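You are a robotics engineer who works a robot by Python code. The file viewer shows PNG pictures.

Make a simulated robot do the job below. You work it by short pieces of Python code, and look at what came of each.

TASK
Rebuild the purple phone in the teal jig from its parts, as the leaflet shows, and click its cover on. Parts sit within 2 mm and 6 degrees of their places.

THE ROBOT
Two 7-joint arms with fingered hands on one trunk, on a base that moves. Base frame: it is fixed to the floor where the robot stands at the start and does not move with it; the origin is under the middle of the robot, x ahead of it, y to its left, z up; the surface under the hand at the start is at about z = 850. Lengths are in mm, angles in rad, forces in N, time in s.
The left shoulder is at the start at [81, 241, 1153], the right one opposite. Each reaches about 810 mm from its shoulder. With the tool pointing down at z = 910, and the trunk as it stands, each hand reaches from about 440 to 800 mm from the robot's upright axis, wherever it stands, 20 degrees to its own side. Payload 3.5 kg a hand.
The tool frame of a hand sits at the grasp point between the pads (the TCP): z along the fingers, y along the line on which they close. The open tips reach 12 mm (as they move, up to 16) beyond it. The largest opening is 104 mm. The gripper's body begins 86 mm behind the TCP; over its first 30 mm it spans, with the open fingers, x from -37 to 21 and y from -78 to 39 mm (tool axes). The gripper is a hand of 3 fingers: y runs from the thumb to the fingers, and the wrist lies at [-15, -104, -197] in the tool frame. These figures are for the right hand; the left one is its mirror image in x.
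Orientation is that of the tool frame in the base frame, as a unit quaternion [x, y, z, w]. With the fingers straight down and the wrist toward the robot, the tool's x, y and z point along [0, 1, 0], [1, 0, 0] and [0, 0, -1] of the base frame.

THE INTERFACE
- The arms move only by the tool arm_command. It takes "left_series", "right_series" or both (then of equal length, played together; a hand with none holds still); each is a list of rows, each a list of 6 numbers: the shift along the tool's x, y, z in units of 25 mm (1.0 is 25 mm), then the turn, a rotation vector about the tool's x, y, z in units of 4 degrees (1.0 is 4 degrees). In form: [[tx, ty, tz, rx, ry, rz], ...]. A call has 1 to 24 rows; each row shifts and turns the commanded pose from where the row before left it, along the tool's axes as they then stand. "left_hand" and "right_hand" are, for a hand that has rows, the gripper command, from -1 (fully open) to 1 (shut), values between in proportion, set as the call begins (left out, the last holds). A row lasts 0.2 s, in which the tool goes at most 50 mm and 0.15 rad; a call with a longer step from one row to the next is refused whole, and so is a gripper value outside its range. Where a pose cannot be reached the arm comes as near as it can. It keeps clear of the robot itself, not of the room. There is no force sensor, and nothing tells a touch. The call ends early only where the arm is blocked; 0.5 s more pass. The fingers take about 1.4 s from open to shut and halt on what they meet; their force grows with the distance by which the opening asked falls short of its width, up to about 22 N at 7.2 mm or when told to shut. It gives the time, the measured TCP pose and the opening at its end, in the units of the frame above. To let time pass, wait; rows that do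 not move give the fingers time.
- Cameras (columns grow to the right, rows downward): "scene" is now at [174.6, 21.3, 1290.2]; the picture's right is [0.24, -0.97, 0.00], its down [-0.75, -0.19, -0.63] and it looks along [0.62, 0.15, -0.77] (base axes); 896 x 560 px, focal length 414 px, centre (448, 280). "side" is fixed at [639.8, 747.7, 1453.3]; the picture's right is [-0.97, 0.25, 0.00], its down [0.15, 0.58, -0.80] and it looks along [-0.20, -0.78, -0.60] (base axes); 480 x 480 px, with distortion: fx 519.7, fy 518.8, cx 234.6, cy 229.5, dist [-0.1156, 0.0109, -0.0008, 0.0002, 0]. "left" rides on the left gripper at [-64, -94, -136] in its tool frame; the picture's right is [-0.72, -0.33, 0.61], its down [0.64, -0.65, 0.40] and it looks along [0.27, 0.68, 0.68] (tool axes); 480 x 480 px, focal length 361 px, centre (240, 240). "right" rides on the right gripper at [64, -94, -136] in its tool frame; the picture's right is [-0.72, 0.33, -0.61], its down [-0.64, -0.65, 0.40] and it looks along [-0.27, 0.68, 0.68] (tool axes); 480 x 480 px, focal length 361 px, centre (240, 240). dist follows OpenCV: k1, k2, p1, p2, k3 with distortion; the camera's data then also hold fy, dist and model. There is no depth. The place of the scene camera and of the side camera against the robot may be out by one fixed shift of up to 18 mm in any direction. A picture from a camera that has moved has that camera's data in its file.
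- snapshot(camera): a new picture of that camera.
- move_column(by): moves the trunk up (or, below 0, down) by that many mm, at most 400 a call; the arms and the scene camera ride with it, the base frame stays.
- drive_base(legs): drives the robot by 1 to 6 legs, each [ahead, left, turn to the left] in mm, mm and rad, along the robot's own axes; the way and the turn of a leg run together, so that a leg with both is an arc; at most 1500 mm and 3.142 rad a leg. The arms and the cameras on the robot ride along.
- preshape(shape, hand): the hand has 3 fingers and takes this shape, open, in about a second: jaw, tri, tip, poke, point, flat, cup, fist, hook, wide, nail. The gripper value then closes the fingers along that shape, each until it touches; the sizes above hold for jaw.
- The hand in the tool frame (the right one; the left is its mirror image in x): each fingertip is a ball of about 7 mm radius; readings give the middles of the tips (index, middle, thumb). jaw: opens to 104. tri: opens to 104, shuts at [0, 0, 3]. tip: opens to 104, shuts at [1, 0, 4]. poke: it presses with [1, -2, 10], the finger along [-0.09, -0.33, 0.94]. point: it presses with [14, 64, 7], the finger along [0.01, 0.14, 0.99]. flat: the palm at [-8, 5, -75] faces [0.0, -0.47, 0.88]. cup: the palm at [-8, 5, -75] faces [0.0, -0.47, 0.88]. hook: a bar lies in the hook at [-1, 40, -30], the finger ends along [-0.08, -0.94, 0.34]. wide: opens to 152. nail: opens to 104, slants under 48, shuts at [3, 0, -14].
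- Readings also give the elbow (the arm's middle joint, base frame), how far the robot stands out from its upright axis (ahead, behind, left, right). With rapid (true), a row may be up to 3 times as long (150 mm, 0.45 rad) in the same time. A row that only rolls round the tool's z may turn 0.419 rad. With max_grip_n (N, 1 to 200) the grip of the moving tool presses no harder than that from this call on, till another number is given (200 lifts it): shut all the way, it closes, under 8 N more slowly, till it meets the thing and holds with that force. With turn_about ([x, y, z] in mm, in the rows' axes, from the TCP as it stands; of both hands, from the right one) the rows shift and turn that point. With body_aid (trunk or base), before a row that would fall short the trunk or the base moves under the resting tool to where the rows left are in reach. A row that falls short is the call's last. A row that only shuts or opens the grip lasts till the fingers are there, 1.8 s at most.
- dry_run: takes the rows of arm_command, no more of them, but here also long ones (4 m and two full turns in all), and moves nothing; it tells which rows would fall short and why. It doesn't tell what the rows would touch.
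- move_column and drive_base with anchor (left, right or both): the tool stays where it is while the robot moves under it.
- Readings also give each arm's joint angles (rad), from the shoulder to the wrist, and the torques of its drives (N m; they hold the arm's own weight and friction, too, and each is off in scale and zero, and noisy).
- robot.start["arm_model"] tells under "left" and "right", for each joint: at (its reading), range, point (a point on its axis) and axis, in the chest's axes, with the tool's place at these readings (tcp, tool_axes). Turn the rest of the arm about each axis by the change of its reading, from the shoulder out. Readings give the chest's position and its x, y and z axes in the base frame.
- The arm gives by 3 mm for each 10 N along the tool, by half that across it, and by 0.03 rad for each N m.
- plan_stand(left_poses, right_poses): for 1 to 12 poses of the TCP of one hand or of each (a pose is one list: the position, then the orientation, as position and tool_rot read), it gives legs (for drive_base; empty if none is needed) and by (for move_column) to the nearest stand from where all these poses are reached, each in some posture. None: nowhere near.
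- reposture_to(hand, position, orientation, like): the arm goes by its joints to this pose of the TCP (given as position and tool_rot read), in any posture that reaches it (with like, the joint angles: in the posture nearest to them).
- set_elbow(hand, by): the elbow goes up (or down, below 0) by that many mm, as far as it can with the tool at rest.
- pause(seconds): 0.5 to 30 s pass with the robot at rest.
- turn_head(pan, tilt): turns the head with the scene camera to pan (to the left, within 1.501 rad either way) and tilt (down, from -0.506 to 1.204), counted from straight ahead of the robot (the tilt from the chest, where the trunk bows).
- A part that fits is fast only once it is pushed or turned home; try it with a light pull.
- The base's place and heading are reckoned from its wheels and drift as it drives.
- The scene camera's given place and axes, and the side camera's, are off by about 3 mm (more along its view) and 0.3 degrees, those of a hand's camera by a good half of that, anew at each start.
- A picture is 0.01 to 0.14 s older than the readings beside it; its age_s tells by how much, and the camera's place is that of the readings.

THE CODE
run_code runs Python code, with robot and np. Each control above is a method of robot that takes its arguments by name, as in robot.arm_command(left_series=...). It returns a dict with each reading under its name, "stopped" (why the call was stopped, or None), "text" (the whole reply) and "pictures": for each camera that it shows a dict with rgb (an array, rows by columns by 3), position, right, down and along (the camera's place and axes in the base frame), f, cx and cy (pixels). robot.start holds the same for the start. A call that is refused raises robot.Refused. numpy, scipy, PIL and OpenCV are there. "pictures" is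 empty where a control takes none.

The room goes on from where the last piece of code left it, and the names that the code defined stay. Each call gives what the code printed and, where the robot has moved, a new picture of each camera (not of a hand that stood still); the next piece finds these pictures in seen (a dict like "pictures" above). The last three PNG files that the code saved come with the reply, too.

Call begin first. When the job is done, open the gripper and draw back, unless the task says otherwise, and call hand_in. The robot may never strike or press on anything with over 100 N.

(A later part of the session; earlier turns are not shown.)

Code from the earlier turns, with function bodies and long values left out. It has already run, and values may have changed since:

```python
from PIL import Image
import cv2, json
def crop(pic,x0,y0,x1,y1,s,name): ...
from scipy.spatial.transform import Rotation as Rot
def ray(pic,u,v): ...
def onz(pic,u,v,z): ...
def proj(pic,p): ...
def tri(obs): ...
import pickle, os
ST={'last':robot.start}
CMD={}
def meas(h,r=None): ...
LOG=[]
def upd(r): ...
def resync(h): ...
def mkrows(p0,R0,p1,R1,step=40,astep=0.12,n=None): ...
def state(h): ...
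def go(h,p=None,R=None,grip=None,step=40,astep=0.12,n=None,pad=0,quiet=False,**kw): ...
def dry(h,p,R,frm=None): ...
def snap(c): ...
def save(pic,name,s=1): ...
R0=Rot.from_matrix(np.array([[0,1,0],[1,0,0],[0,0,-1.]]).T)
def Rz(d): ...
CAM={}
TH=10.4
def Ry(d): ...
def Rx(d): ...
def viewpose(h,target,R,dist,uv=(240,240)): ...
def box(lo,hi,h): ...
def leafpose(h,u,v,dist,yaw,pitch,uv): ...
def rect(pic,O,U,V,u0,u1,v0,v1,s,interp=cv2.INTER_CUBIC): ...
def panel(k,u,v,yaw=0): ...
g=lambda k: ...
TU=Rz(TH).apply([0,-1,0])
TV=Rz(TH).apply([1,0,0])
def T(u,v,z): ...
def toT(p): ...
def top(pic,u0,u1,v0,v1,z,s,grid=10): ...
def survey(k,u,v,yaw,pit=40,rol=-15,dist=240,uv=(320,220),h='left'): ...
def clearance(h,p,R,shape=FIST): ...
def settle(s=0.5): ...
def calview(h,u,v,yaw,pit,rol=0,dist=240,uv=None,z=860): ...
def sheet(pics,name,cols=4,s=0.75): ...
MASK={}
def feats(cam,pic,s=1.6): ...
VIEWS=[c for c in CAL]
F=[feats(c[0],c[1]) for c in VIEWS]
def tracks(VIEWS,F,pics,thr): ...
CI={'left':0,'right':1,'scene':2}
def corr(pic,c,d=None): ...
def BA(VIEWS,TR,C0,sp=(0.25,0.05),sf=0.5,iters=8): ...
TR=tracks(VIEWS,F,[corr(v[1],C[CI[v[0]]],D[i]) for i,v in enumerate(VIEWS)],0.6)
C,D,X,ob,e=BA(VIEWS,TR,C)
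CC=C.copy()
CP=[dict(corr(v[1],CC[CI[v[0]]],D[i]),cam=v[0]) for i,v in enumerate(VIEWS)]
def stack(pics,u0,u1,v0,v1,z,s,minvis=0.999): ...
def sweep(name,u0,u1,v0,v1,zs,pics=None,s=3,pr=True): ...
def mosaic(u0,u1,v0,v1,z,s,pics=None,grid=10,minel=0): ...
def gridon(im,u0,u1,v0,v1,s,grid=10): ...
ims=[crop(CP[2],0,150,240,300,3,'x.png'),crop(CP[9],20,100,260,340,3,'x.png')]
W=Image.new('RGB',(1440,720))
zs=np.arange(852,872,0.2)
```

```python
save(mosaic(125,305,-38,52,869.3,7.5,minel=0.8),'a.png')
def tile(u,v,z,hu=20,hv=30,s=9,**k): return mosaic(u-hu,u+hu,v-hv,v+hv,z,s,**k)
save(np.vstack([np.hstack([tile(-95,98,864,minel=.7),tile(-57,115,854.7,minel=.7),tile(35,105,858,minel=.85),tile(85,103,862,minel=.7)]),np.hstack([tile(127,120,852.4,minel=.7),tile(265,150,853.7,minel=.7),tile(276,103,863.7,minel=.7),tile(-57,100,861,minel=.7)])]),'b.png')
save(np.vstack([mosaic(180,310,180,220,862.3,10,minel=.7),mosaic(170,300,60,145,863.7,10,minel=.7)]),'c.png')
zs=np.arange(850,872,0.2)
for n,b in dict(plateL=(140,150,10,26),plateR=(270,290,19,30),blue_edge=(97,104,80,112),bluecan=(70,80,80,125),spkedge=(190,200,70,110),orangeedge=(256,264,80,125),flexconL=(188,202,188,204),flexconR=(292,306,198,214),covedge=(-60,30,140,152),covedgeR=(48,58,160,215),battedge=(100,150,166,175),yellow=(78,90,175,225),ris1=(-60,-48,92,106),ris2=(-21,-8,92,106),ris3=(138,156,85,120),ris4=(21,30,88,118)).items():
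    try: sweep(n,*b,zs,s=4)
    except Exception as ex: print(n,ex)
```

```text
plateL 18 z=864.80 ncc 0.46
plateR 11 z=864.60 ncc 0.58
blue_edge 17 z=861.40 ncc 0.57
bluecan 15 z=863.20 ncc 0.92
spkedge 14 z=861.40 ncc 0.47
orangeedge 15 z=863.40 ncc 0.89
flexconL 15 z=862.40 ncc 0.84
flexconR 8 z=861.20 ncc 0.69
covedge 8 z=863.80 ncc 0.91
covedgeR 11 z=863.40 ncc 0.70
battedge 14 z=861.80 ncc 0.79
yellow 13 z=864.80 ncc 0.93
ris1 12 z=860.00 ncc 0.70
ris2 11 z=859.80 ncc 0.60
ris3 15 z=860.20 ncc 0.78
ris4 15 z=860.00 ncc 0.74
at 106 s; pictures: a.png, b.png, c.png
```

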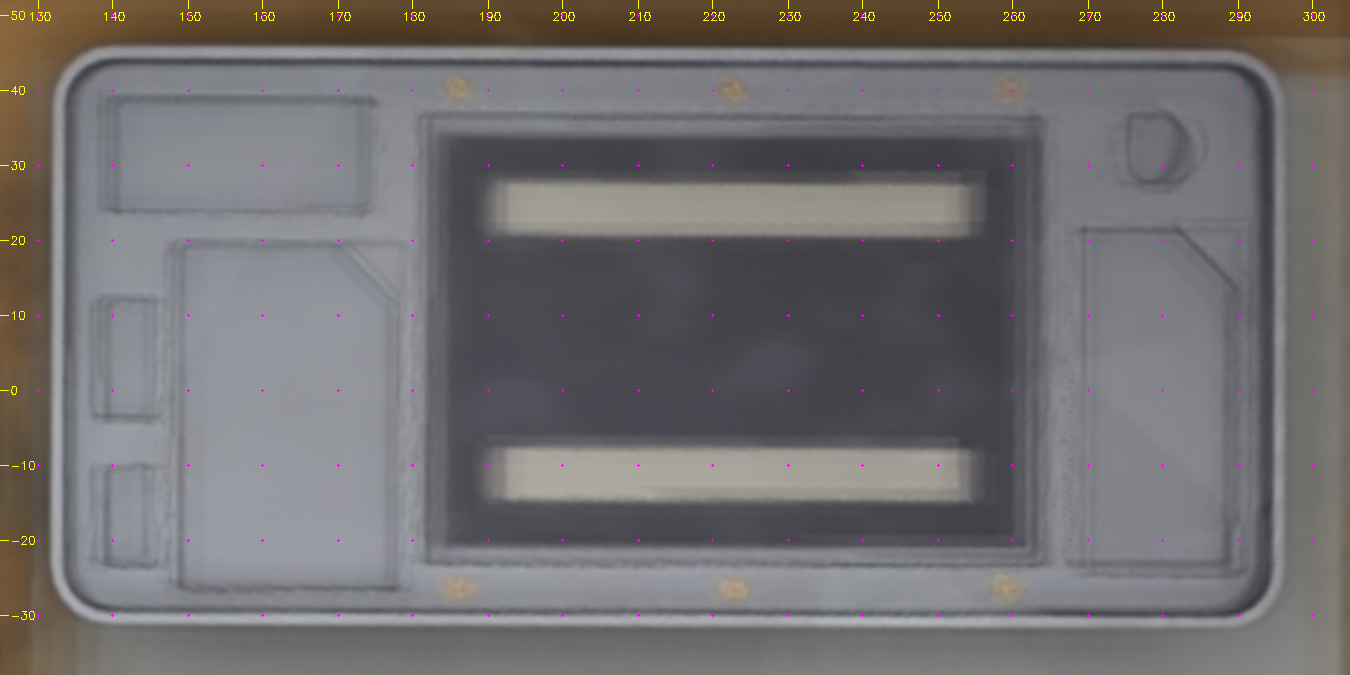

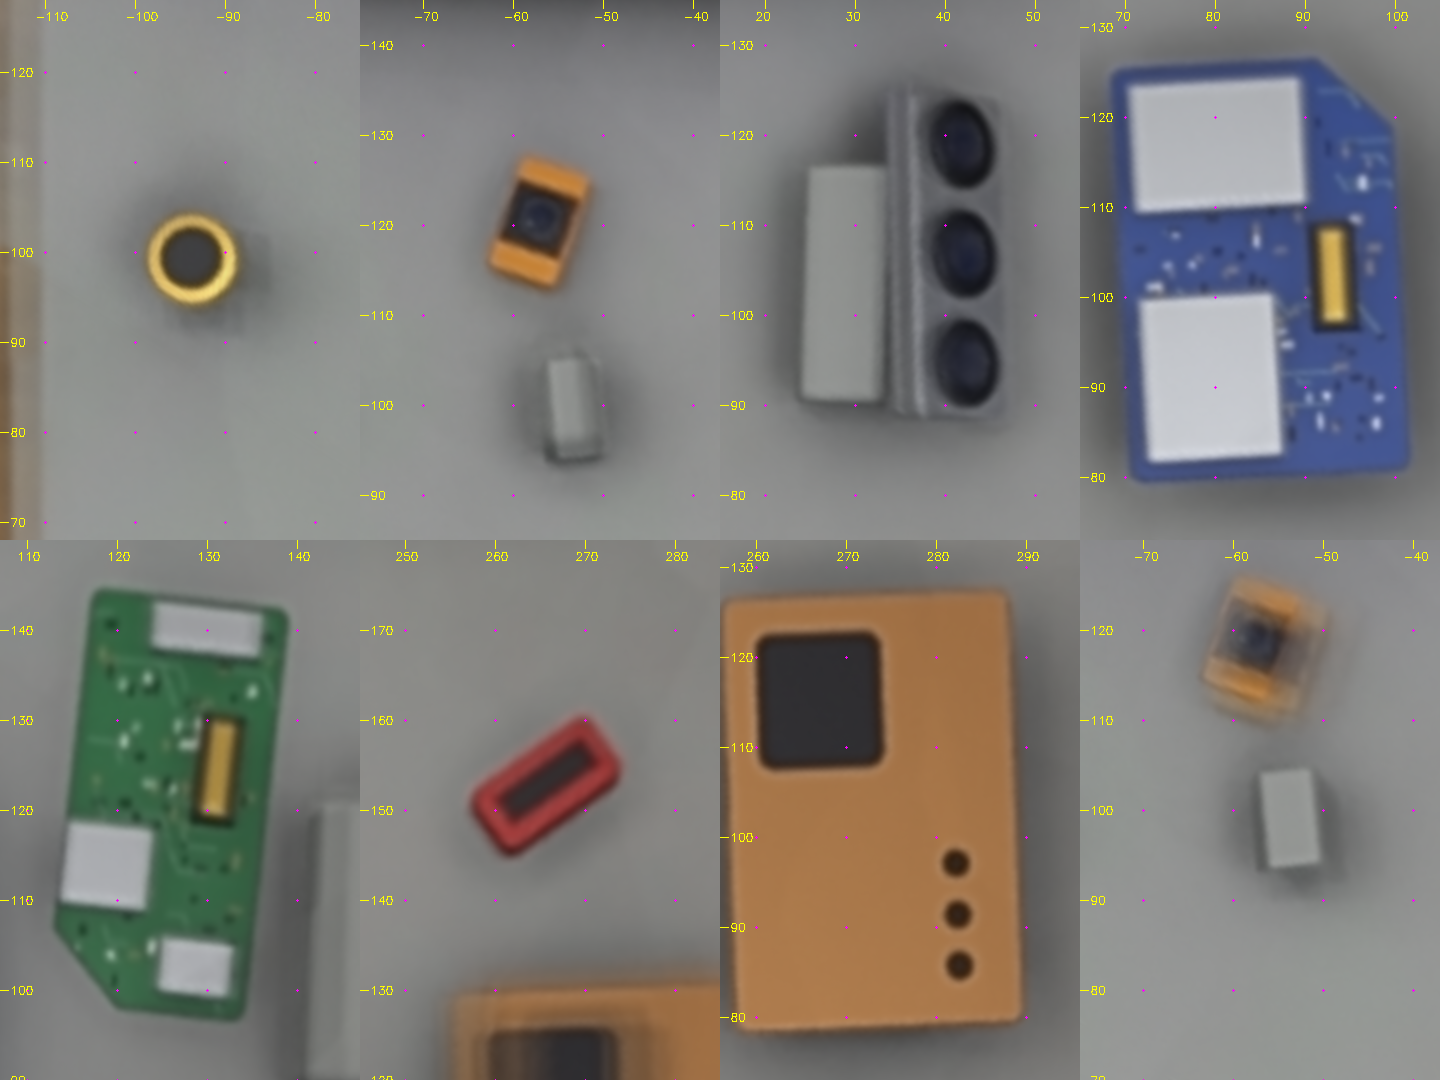

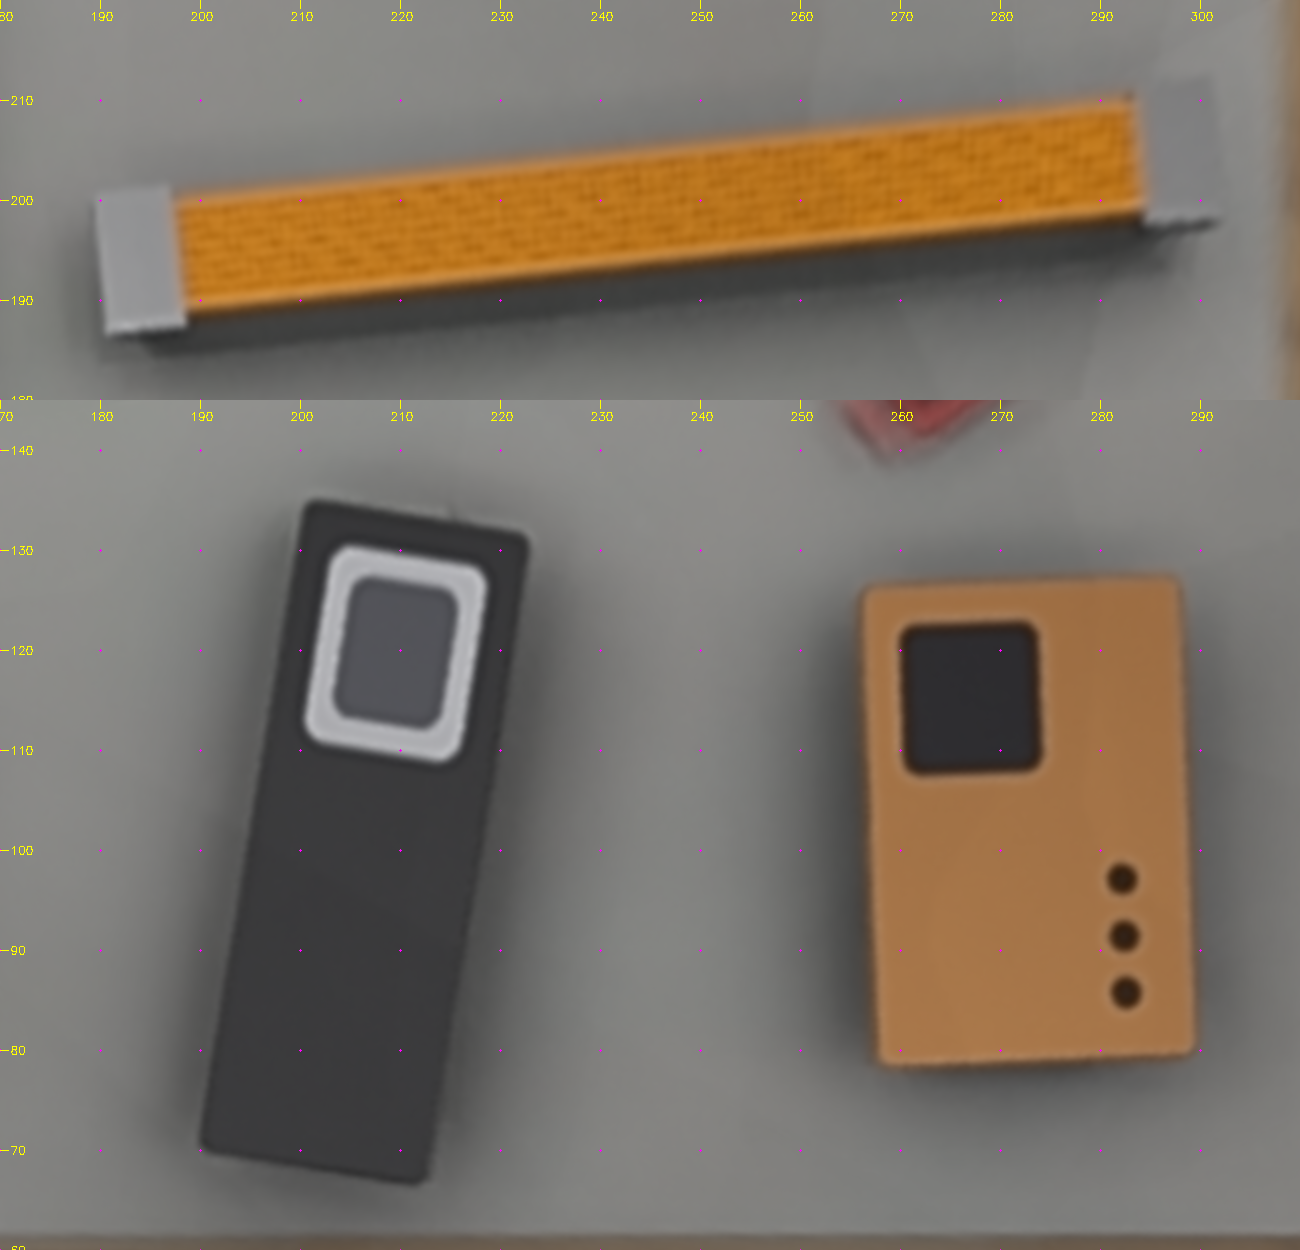

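```python
def cs(h,pause=0.5):
    if pause: settle(pause)
    p=snap(h);q=corr(p,CC[CI[h]]);q['cam']=h;q['rd']=LOG[-1][2];return q
def lookR(h,look,roll):
    # tool rotation with the camera looking along 'look'; roll=0: picture upright
    a=np.array(look,float);a/=np.linalg.norm(a);r=np.cross(a,[0,0,1]);r/=np.linalg.norm(r);d=np.cross(a,r)
    M=np.array([r,d,a]).T@Rot.from_euler('z',roll,degrees=True).as_matrix()
    return Rot.from_matrix(M@CAM[h][1].T)
def dirv(az,el): return Rz(az).apply([np.cos(np.radians(el)),0,-np.sin(np.radians(el))])
RV=Rz(TH)*R0
go('left',T(0,60,990),RV)
r=upd(robot.preshape(shape='nail',hand='left'));print(r['left_fingertips'],r['left_grip_width'])
for az in(100,80,60):
  for roll in(-90,-60,-30,0):
    R=lookR('right',dirv(az,5),roll);p=viewpose('right',T(0,60,1000),R,260,(150,220))
    print(az,roll,p,clearance('right',p,R),dry('right',p,R)[:130].replace('\n',' '))
```

```text
left pos [498.3 196.4 988.5] cmd [497.01 195.83 990.  ] rot err deg [0.07 0.09 0.06] w 0.0 t 107.8
[[-3.2, 51.9, 4.3], [8.7, -5.3, -48.0], [-3.0, -54.1, 3.7]] 90.9
100 -90 [ 557.11  129.96 1062.04] (np.float64(195.69204734899623), np.float64(1036.8436738723576)) every row is in reach right fingertips at the last pose, as now bent (base frame): [[542.0, 86.0, 1094.0], [551.0, 91.0, 1104.0], 
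100 -60 [ 578.48  130.96 1030.89] (np.float64(147.1568485802604), np.float64(1004.1022165067976)) right hand would fall short: row 6 (row 6: the arm is stretched; short by 20.0 mm and 0.105 rad; the last pose is in reach with th
100 -30 [581.76 128.21 993.34] (np.float64(77.04693338039803), np.float64(961.1016283719749)) right hand would fall short: row 6 (row 6: the arm is stretched; short by 54.0 mm and 0.262 rad; the last pose is in reach with th
100 0 [566.05 122.43 959.45] (np.float64(38.07601432563517), np.float64(915.7098919391178)) right hand would fall short: row 6 (row 6: the arm is stretched; short by 64.0 mm and 0.297 rad; the last pose is in reach with th
80 -90 [ 530.95  113.38 1062.04] (np.float64(233.49713292287618), np.float64(1036.8436738723576)) every row is in reach right fingertips at the last pose, as now bent (base frame): [[501.0, 77.0, 1094.0], [512.0, 79.0, 1104.0], 
80 -60 [ 551.38  107.01 1030.89] (np.float64(190.6133331041855), np.float64(1004.1022165067978)) every row is in reach right fingertips at the last pose, as now bent (base frame): [[539.0, 68.0, 1070.0], [554.0, 69.0, 1073.0], 
80 -30 [553.52 103.3  993.34] (np.float64(167.40310517751098), np.float64(961.1016283719752)) every row is in reach right fingertips at the last pose, as now bent (base frame): [[560.0, 61.0, 1030.0], [575.0, 61.0, 1026.0], 
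80 0 [536.78 103.24 959.45] (np.float64(130.42850896940715), np.float64(915.7098919391178)) every row is in reach right fingertips at the last pose, as now bent (base frame): [[558.0, 57.0, 984.0], [569.0, 58.0, 974.0], [5
60 -90 [ 500.71  106.75 1062.04] (np.float64(276.56481585004065), np.float64(1036.8436738723576)) every row is in reach right fingertips at the last pose, as now bent (base frame): [[460.0, 82.0, 1094.0], [471.0, 81.0, 1104.0], 
60 -60 [ 517.73   93.77 1030.89] (np.float64(238.0202228538996), np.float64(1004.1022165067976)) every row is in reach right fingertips at the last pose, as now bent (base frame): [[493.0, 61.0, 1070.0], [507.0, 57.0, 1074.0], 
60 -30 [518.46  89.56 993.34] (np.float64(213.46672897364243), np.float64(961.101628371975)) every row is in reach right fingertips at the last pose, as now bent (base frame): [[510.0, 47.0, 1030.0], [524.0, 43.0, 1026.0], 
60 0 [502.72  95.22 959.45] (np.float64(192.56799322782024), np.float64(915.7098919391178)) every row is in reach right fingertips at the last pose, as now bent (base frame): [[507.0, 45.0, 984.0], [517.0, 41.0, 974.0], [5
at 109 s; pictures: scene, left, side
```

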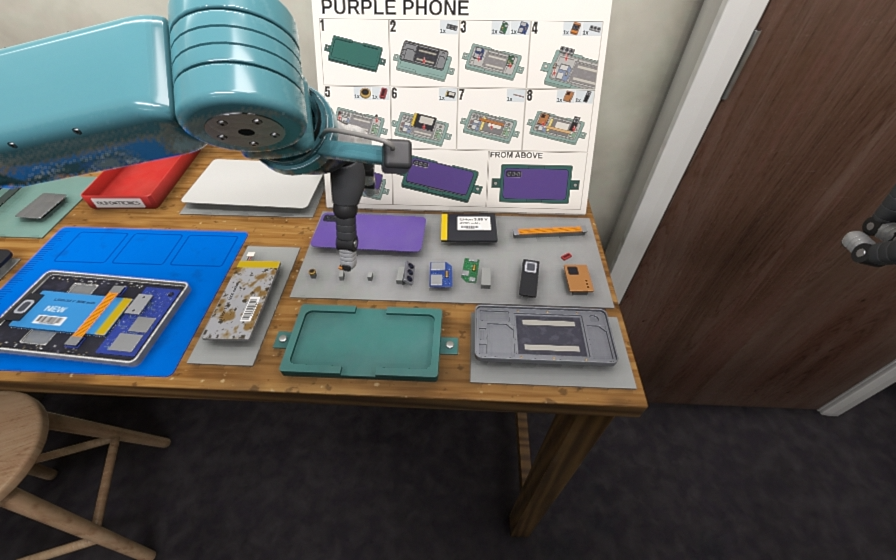

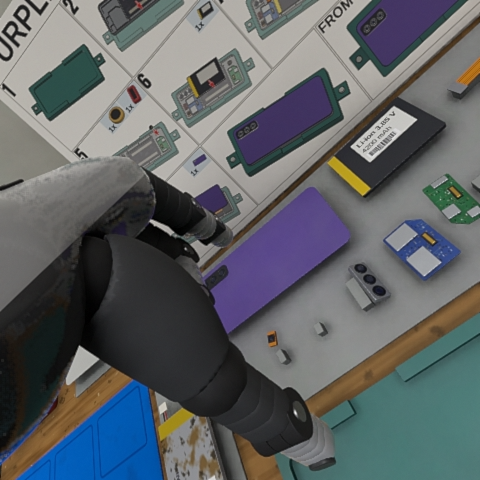

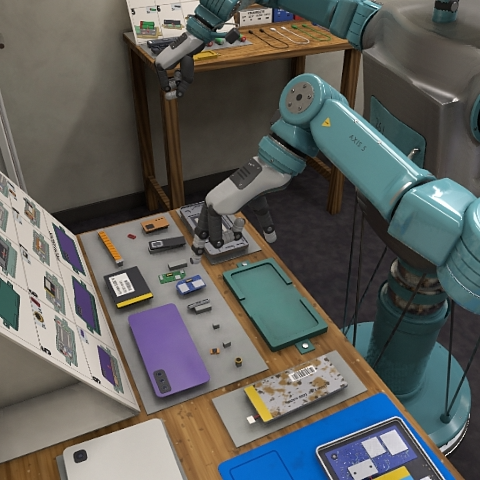

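```python
go('left',T(0,60,990),Rz(-10)*R0)
R=lookR('right',dirv(80,5),-30);p=viewpose('right',T(0,60,1000),R,250,(170,230))
go('right',p-np.array([0,80,0]),R);go('right',p,R)
def gv(w): return 1-2*w/104
def grip(h,w,**kw):
    r=upd(robot.arm_command(**{h+'_series':[[0.]*6],h+'_hand':float(np.clip(gv(w),-1,1))},**kw));return r
NV={}
def toolrect(pic,h,rd,y0,y1,z0,z1,s,x=-3):
    p,R=meas(h,rd);M=R.as_matrix()
    return gridon(rect(pic,p+M[:,0]*x,M[:,1],-M[:,2],y0,y1,-z1,-z0,s),y0,y1,-z1,-z0,s)
for w in(85,60,46,35,24,16,8,0):
    grip('left',w);a=cs('right');b=cs('left',0);NV[w]=(a,b)
    print(w,a['rd']['left_grip_width'],a['rd']['left_fingertips'])
sheet([toolrect(NV[w][0],'left',NV[w][0]['rd'],-60,60,-45,20,6) for w in NV],'a.png',cols=2,s=1)
sheet([NV[w][1]['rgb'][180:460,130:410] for w in NV],'b.png',cols=4,s=1.3)
```

```text
left pos [497.7 195.7 988.3] cmd [497.01 195.83 990.  ] rot err deg [ 0.25  0.06 -0.23] w 96.5 t 110.0
right pos [538.2  32.6 990.1] cmd [538.12  32.54 991.35] rot err deg [0.11 0.17 0.29] w 0.0 t 113.6
right pos [535.7 114.5 990.9] cmd [538.12 112.54 991.35] rot err deg [0.11 0.28 0.34] w 0.0 t 114.6
Traceback (most recent call last):
  File "code20", line 14, in <module>
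    print(w,a['rd']['left_grip_width'],a['rd']['left_fingertips'])
            ~~~~~~~^^^^^^^^^^^^^^^^^^^
KeyError: 'left_grip_width'
at 116 s; pictures: scene, right, left, side
```

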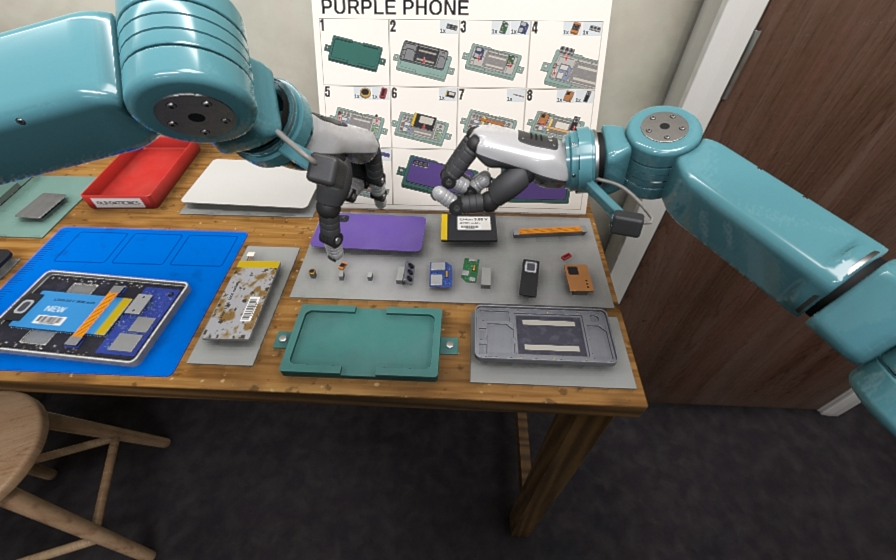

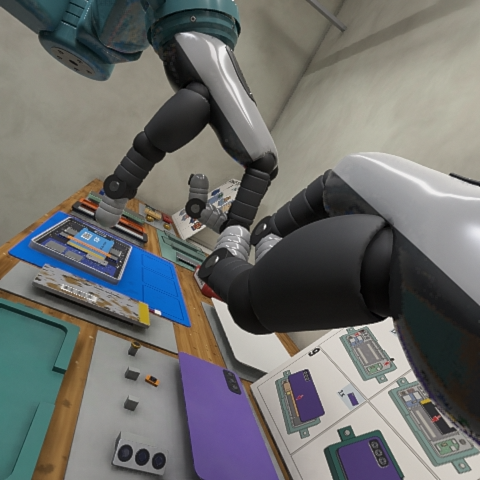

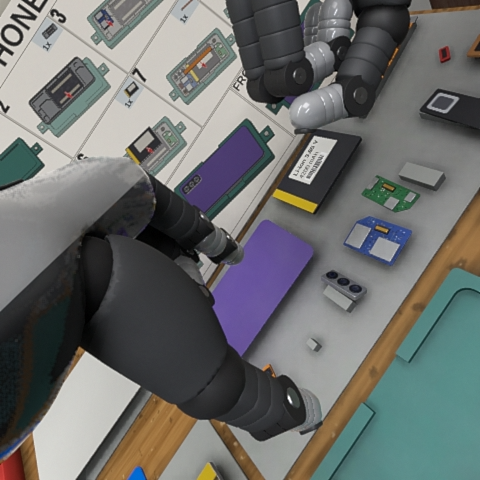

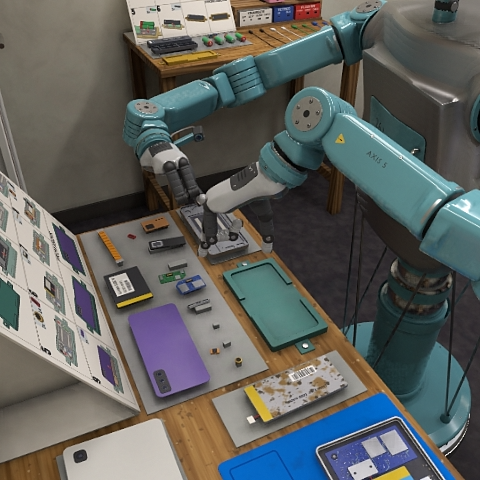

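```python
def cs(h,pause=0.5):
    if pause: settle(pause)
    p=snap(h);q=corr(p,CC[CI[h]]);q['cam']=h;q['rd']={k:v for k,v in ST['last'].items() if k!='pictures'};return q
go('right',CMD['right'][0]+Rz(-10).apply([18,0,0]))
for w in(85,60,46,35,24,16,8,0):
    grip('left',w);a=cs('right');b=cs('left',0);NV[w]=(a,b)
    print(w,a['rd']['left_grip_width'],a['rd']['left_fingertips'])
sheet([toolrect(NV[w][0],'left',NV[w][0]['rd'],-60,60,-45,20,6) for w in NV],'a.png',cols=2,s=1)
sheet([NV[w][1]['rgb'][180:460,130:410] for w in NV],'b.png',cols=4,s=1.3)
```

```text
right pos [555.7 111.3 990.4] cmd [555.84 109.42 991.35] rot err deg [0.2  0.11 0.13] w 0.0 t 116.8
85 85.1 [[0.2, 49.0, 3.9], [8.9, -4.0, -47.2], [-0.2, -50.7, 2.8]]
60 59.5 [[0.3, 37.1, -4.8], [9.1, -3.2, -46.0], [-1.4, -37.9, -6.2]]
46 46.3 [[-0.7, 29.8, -14.2], [9.1, -4.3, -47.2], [-1.1, -30.5, -15.9]]
35 34.5 [[-2.2, 24.3, -14.5], [9.1, -4.3, -47.2], [-0.5, -25.5, -15.1]]
24 25.0 [[-2.4, 19.3, -13.8], [9.8, -4.2, -46.4], [-2.4, -19.9, -15.8]]
16 16.3 [[-2.4, 15.2, -14.1], [9.8, -4.2, -46.4], [-2.6, -15.9, -15.1]]
8 7.4 [[-3.8, 11.5, -13.3], [9.8, -4.2, -46.4], [-3.0, -11.9, -15.4]]
0 0.0 [[-4.0, 3.8, -14.1], [8.3, -4.0, -52.3], [-2.1, -6.3, -16.2]]
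at 130 s; pictures: scene, right, left, side, a.png, b.png
```

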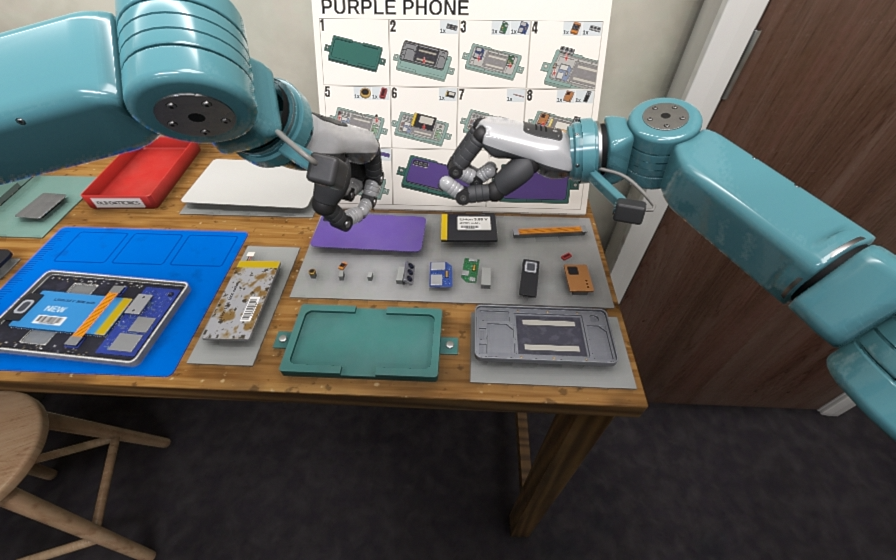

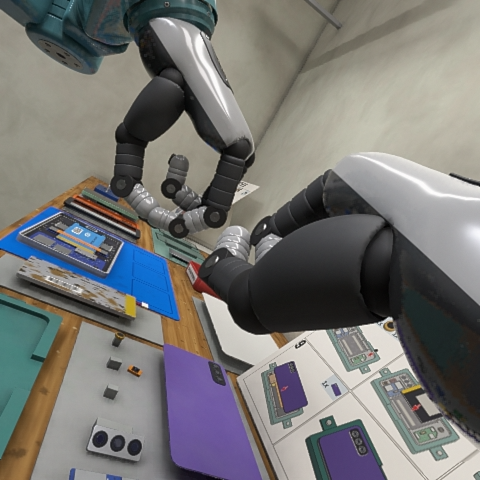

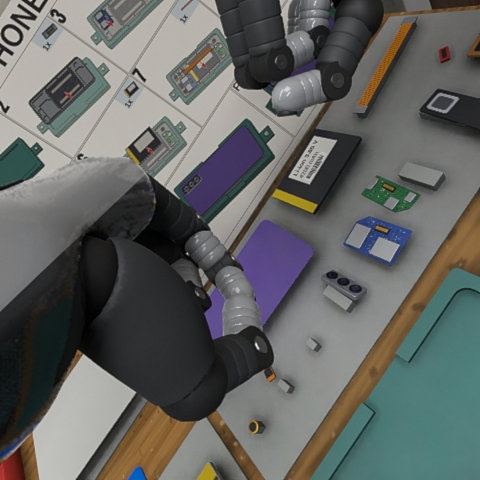

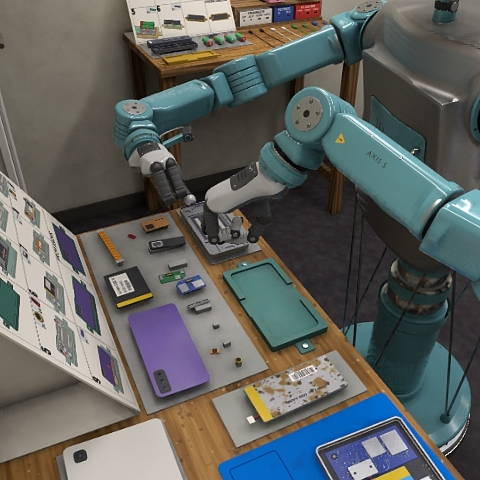

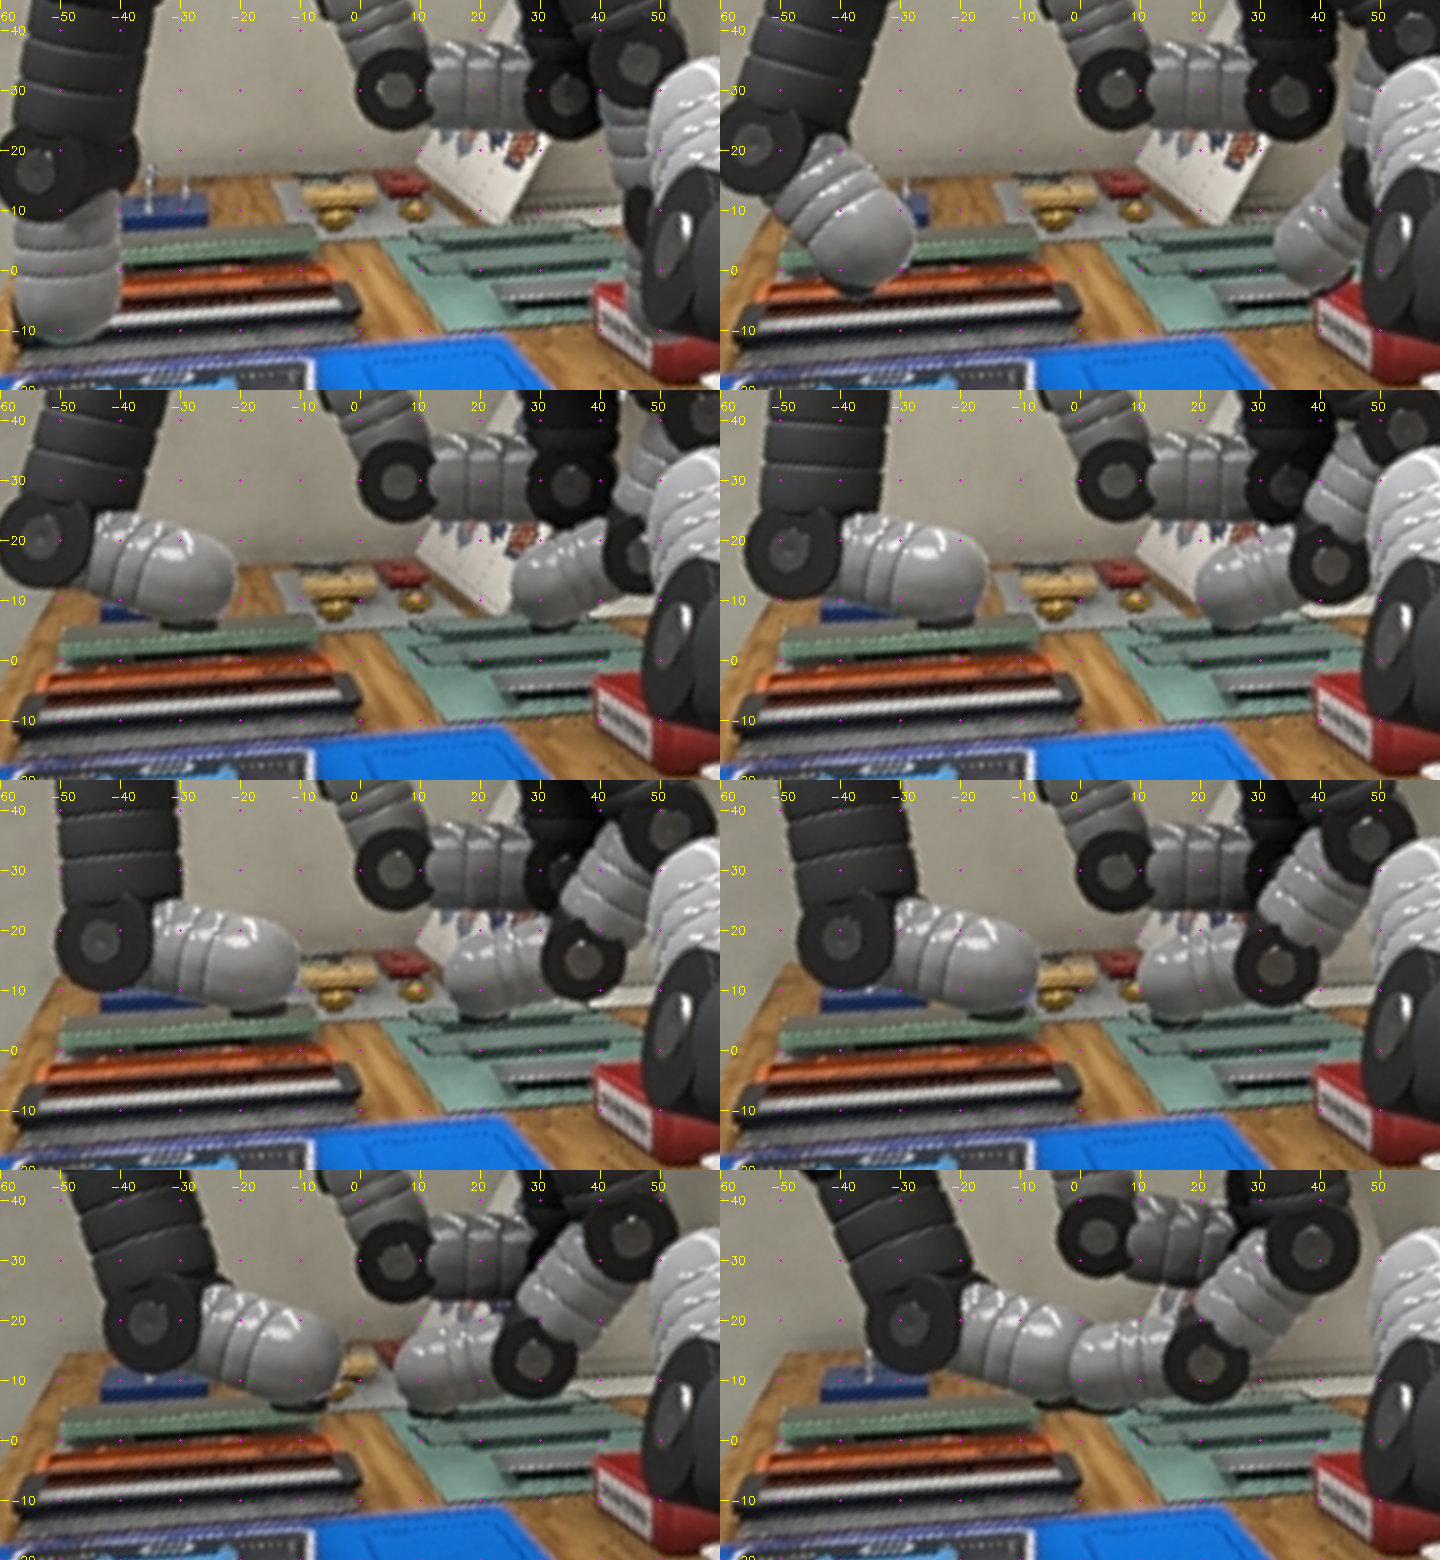

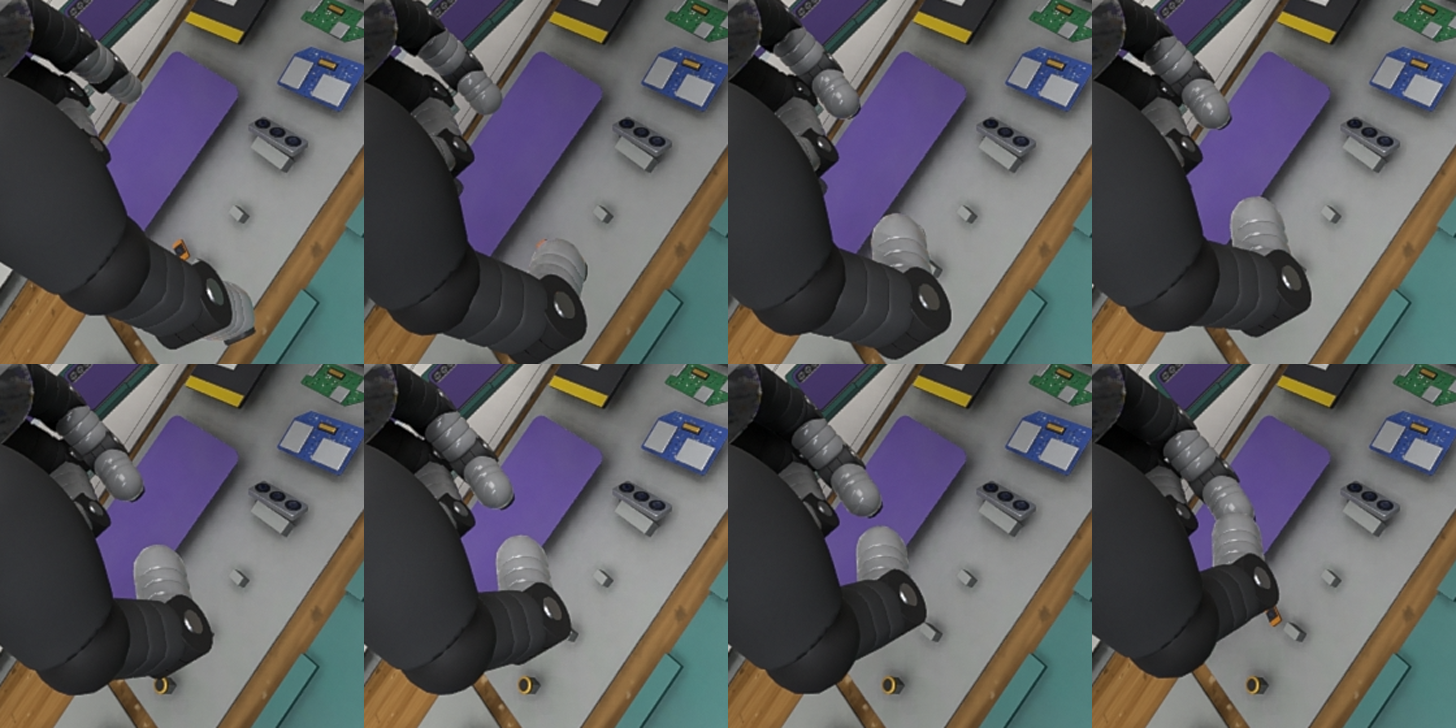

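```python
go('right',CMD['right'][0]+np.array([-20,-150,20]))
go('right',[500,-250,1000],R0)
def RY(d): return Rz(TH+d)*R0
def ok(h,p,R):
    t=dry(h,p,R)
    return 'ok' if t.startswith('every') else t[t.find('(')+1:t.find('(')+150].replace('\n',' ')
tests=dict(framepick=(214,7,870,0),frameplace=(-1.5,-5,866,0),frameplace_hi=(-1.5,-5,900,0),bluepick=(85,103,855,-88),blueplace=(-53,-15,856,-90),greenpickA=(126,120,846,83.5),greenpickB=(126,120,846,-96.5),greenplaceA=(64,-13,856,90),greenplaceB=(64,-13,856,-90),fcam=(-57,120,846,-18),fcam2=(-57,120,846,-108),fcamplace=(-74,-29,860,0),red=(265,152,846,-55),red2=(265,152,846,35),flex=(246,199,855,5),spk=(206,100,855,-98),orange=(273,103,855,-88),cover=(-30,188,866,0),batt=(120,200,866,0),batt2=(120,200,866,-90))
for k,(u,v,z,y) in tests.items():
    print(k,'L:',ok('left',T(u,v,z),RY(y)))
    print(k,'R:',ok('right',T(u,v,z),RY(y if abs(y)<60 or 'green' in k else y+180)))
```

```text
right pos [ 534.3  -39.7 1009.4] cmd [ 535.84  -40.58 1011.35] rot err deg [0.23 0.16 0.03] w 0.0 t 131.2
right pos [ 499.5 -249.5  998.2] cmd [ 500. -250. 1000.] rot err deg [ 0.16 -0.32  0.  ] w 0.0 t 134.7
framepick L: ok
framepick R: ok
frameplace L: ok
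frameplace R: ok
frameplace_hi L: ok
frameplace_hi R: ok
bluepick L: ok
bluepick R: ok
blueplace L: ok
blueplace R: ok
greenpickA L: ok
greenpickA R: ok
greenpickB L: ok
greenpickB R: row 6: joint 2 at its end (1 is at the shoulder); short by 63.0 mm and 0.244 rad; no clear posture reaches the last pose from here; it does with the 
greenplaceA L: ok
greenplaceA R: ok
greenplaceB L: ok
greenplaceB R: row 6: joint 2, 6 at its end (1 is at the shoulder); short by 40.0 mm and 0.14 rad; no clear posture reaches the last pose from here; it does with th
fcam L: ok
fcam R: row 5: the arm would meet the other arm; short by 26.0 mm and 0.0 rad; no clear posture reaches the last pose from here; it does with the base 141.0 
fcam2 L: ok
fcam2 R: row 6: joint 2 at its end (1 is at the shoulder); short by 50.0 mm and 0.14 rad; the last pose is in reach with the trunk moved by -250.0 mm; with bo
fcamplace L: ok
fcamplace R: row 6: joint 2 at its end (1 is at the shoulder); short by 38.0 mm and 0.017 rad; no clear posture reaches the last pose from here; it does with the 
red L: ok
red R: ok
red2 L: row 6: joint 2 at its end (1 is at the shoulder); short by 16.0 mm and 0.052 rad; the last pose is in reach with the trunk moved by -50.0 mm; with bo
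red2 R: ok
flex L: ok
flex R: ok
spk L: ok
spk R: ok
orange L: ok
orange R: ok
cover L: ok
cover R: row 5: the arm would meet the other arm; short by 6.0 mm and 0.0 rad; no clear posture reaches the last pose from here; it does with the base 0.0 mm 
batt L: ok
batt R: ok
batt2 L: ok
batt2 R: row 6: the arm is stretched; short by 69.0 mm and 0.279 rad; the last pose is in reach with the trunk moved by -250.0 mm; with body_aid the robot loo
at 135 s; pictures: scene, right, side
```

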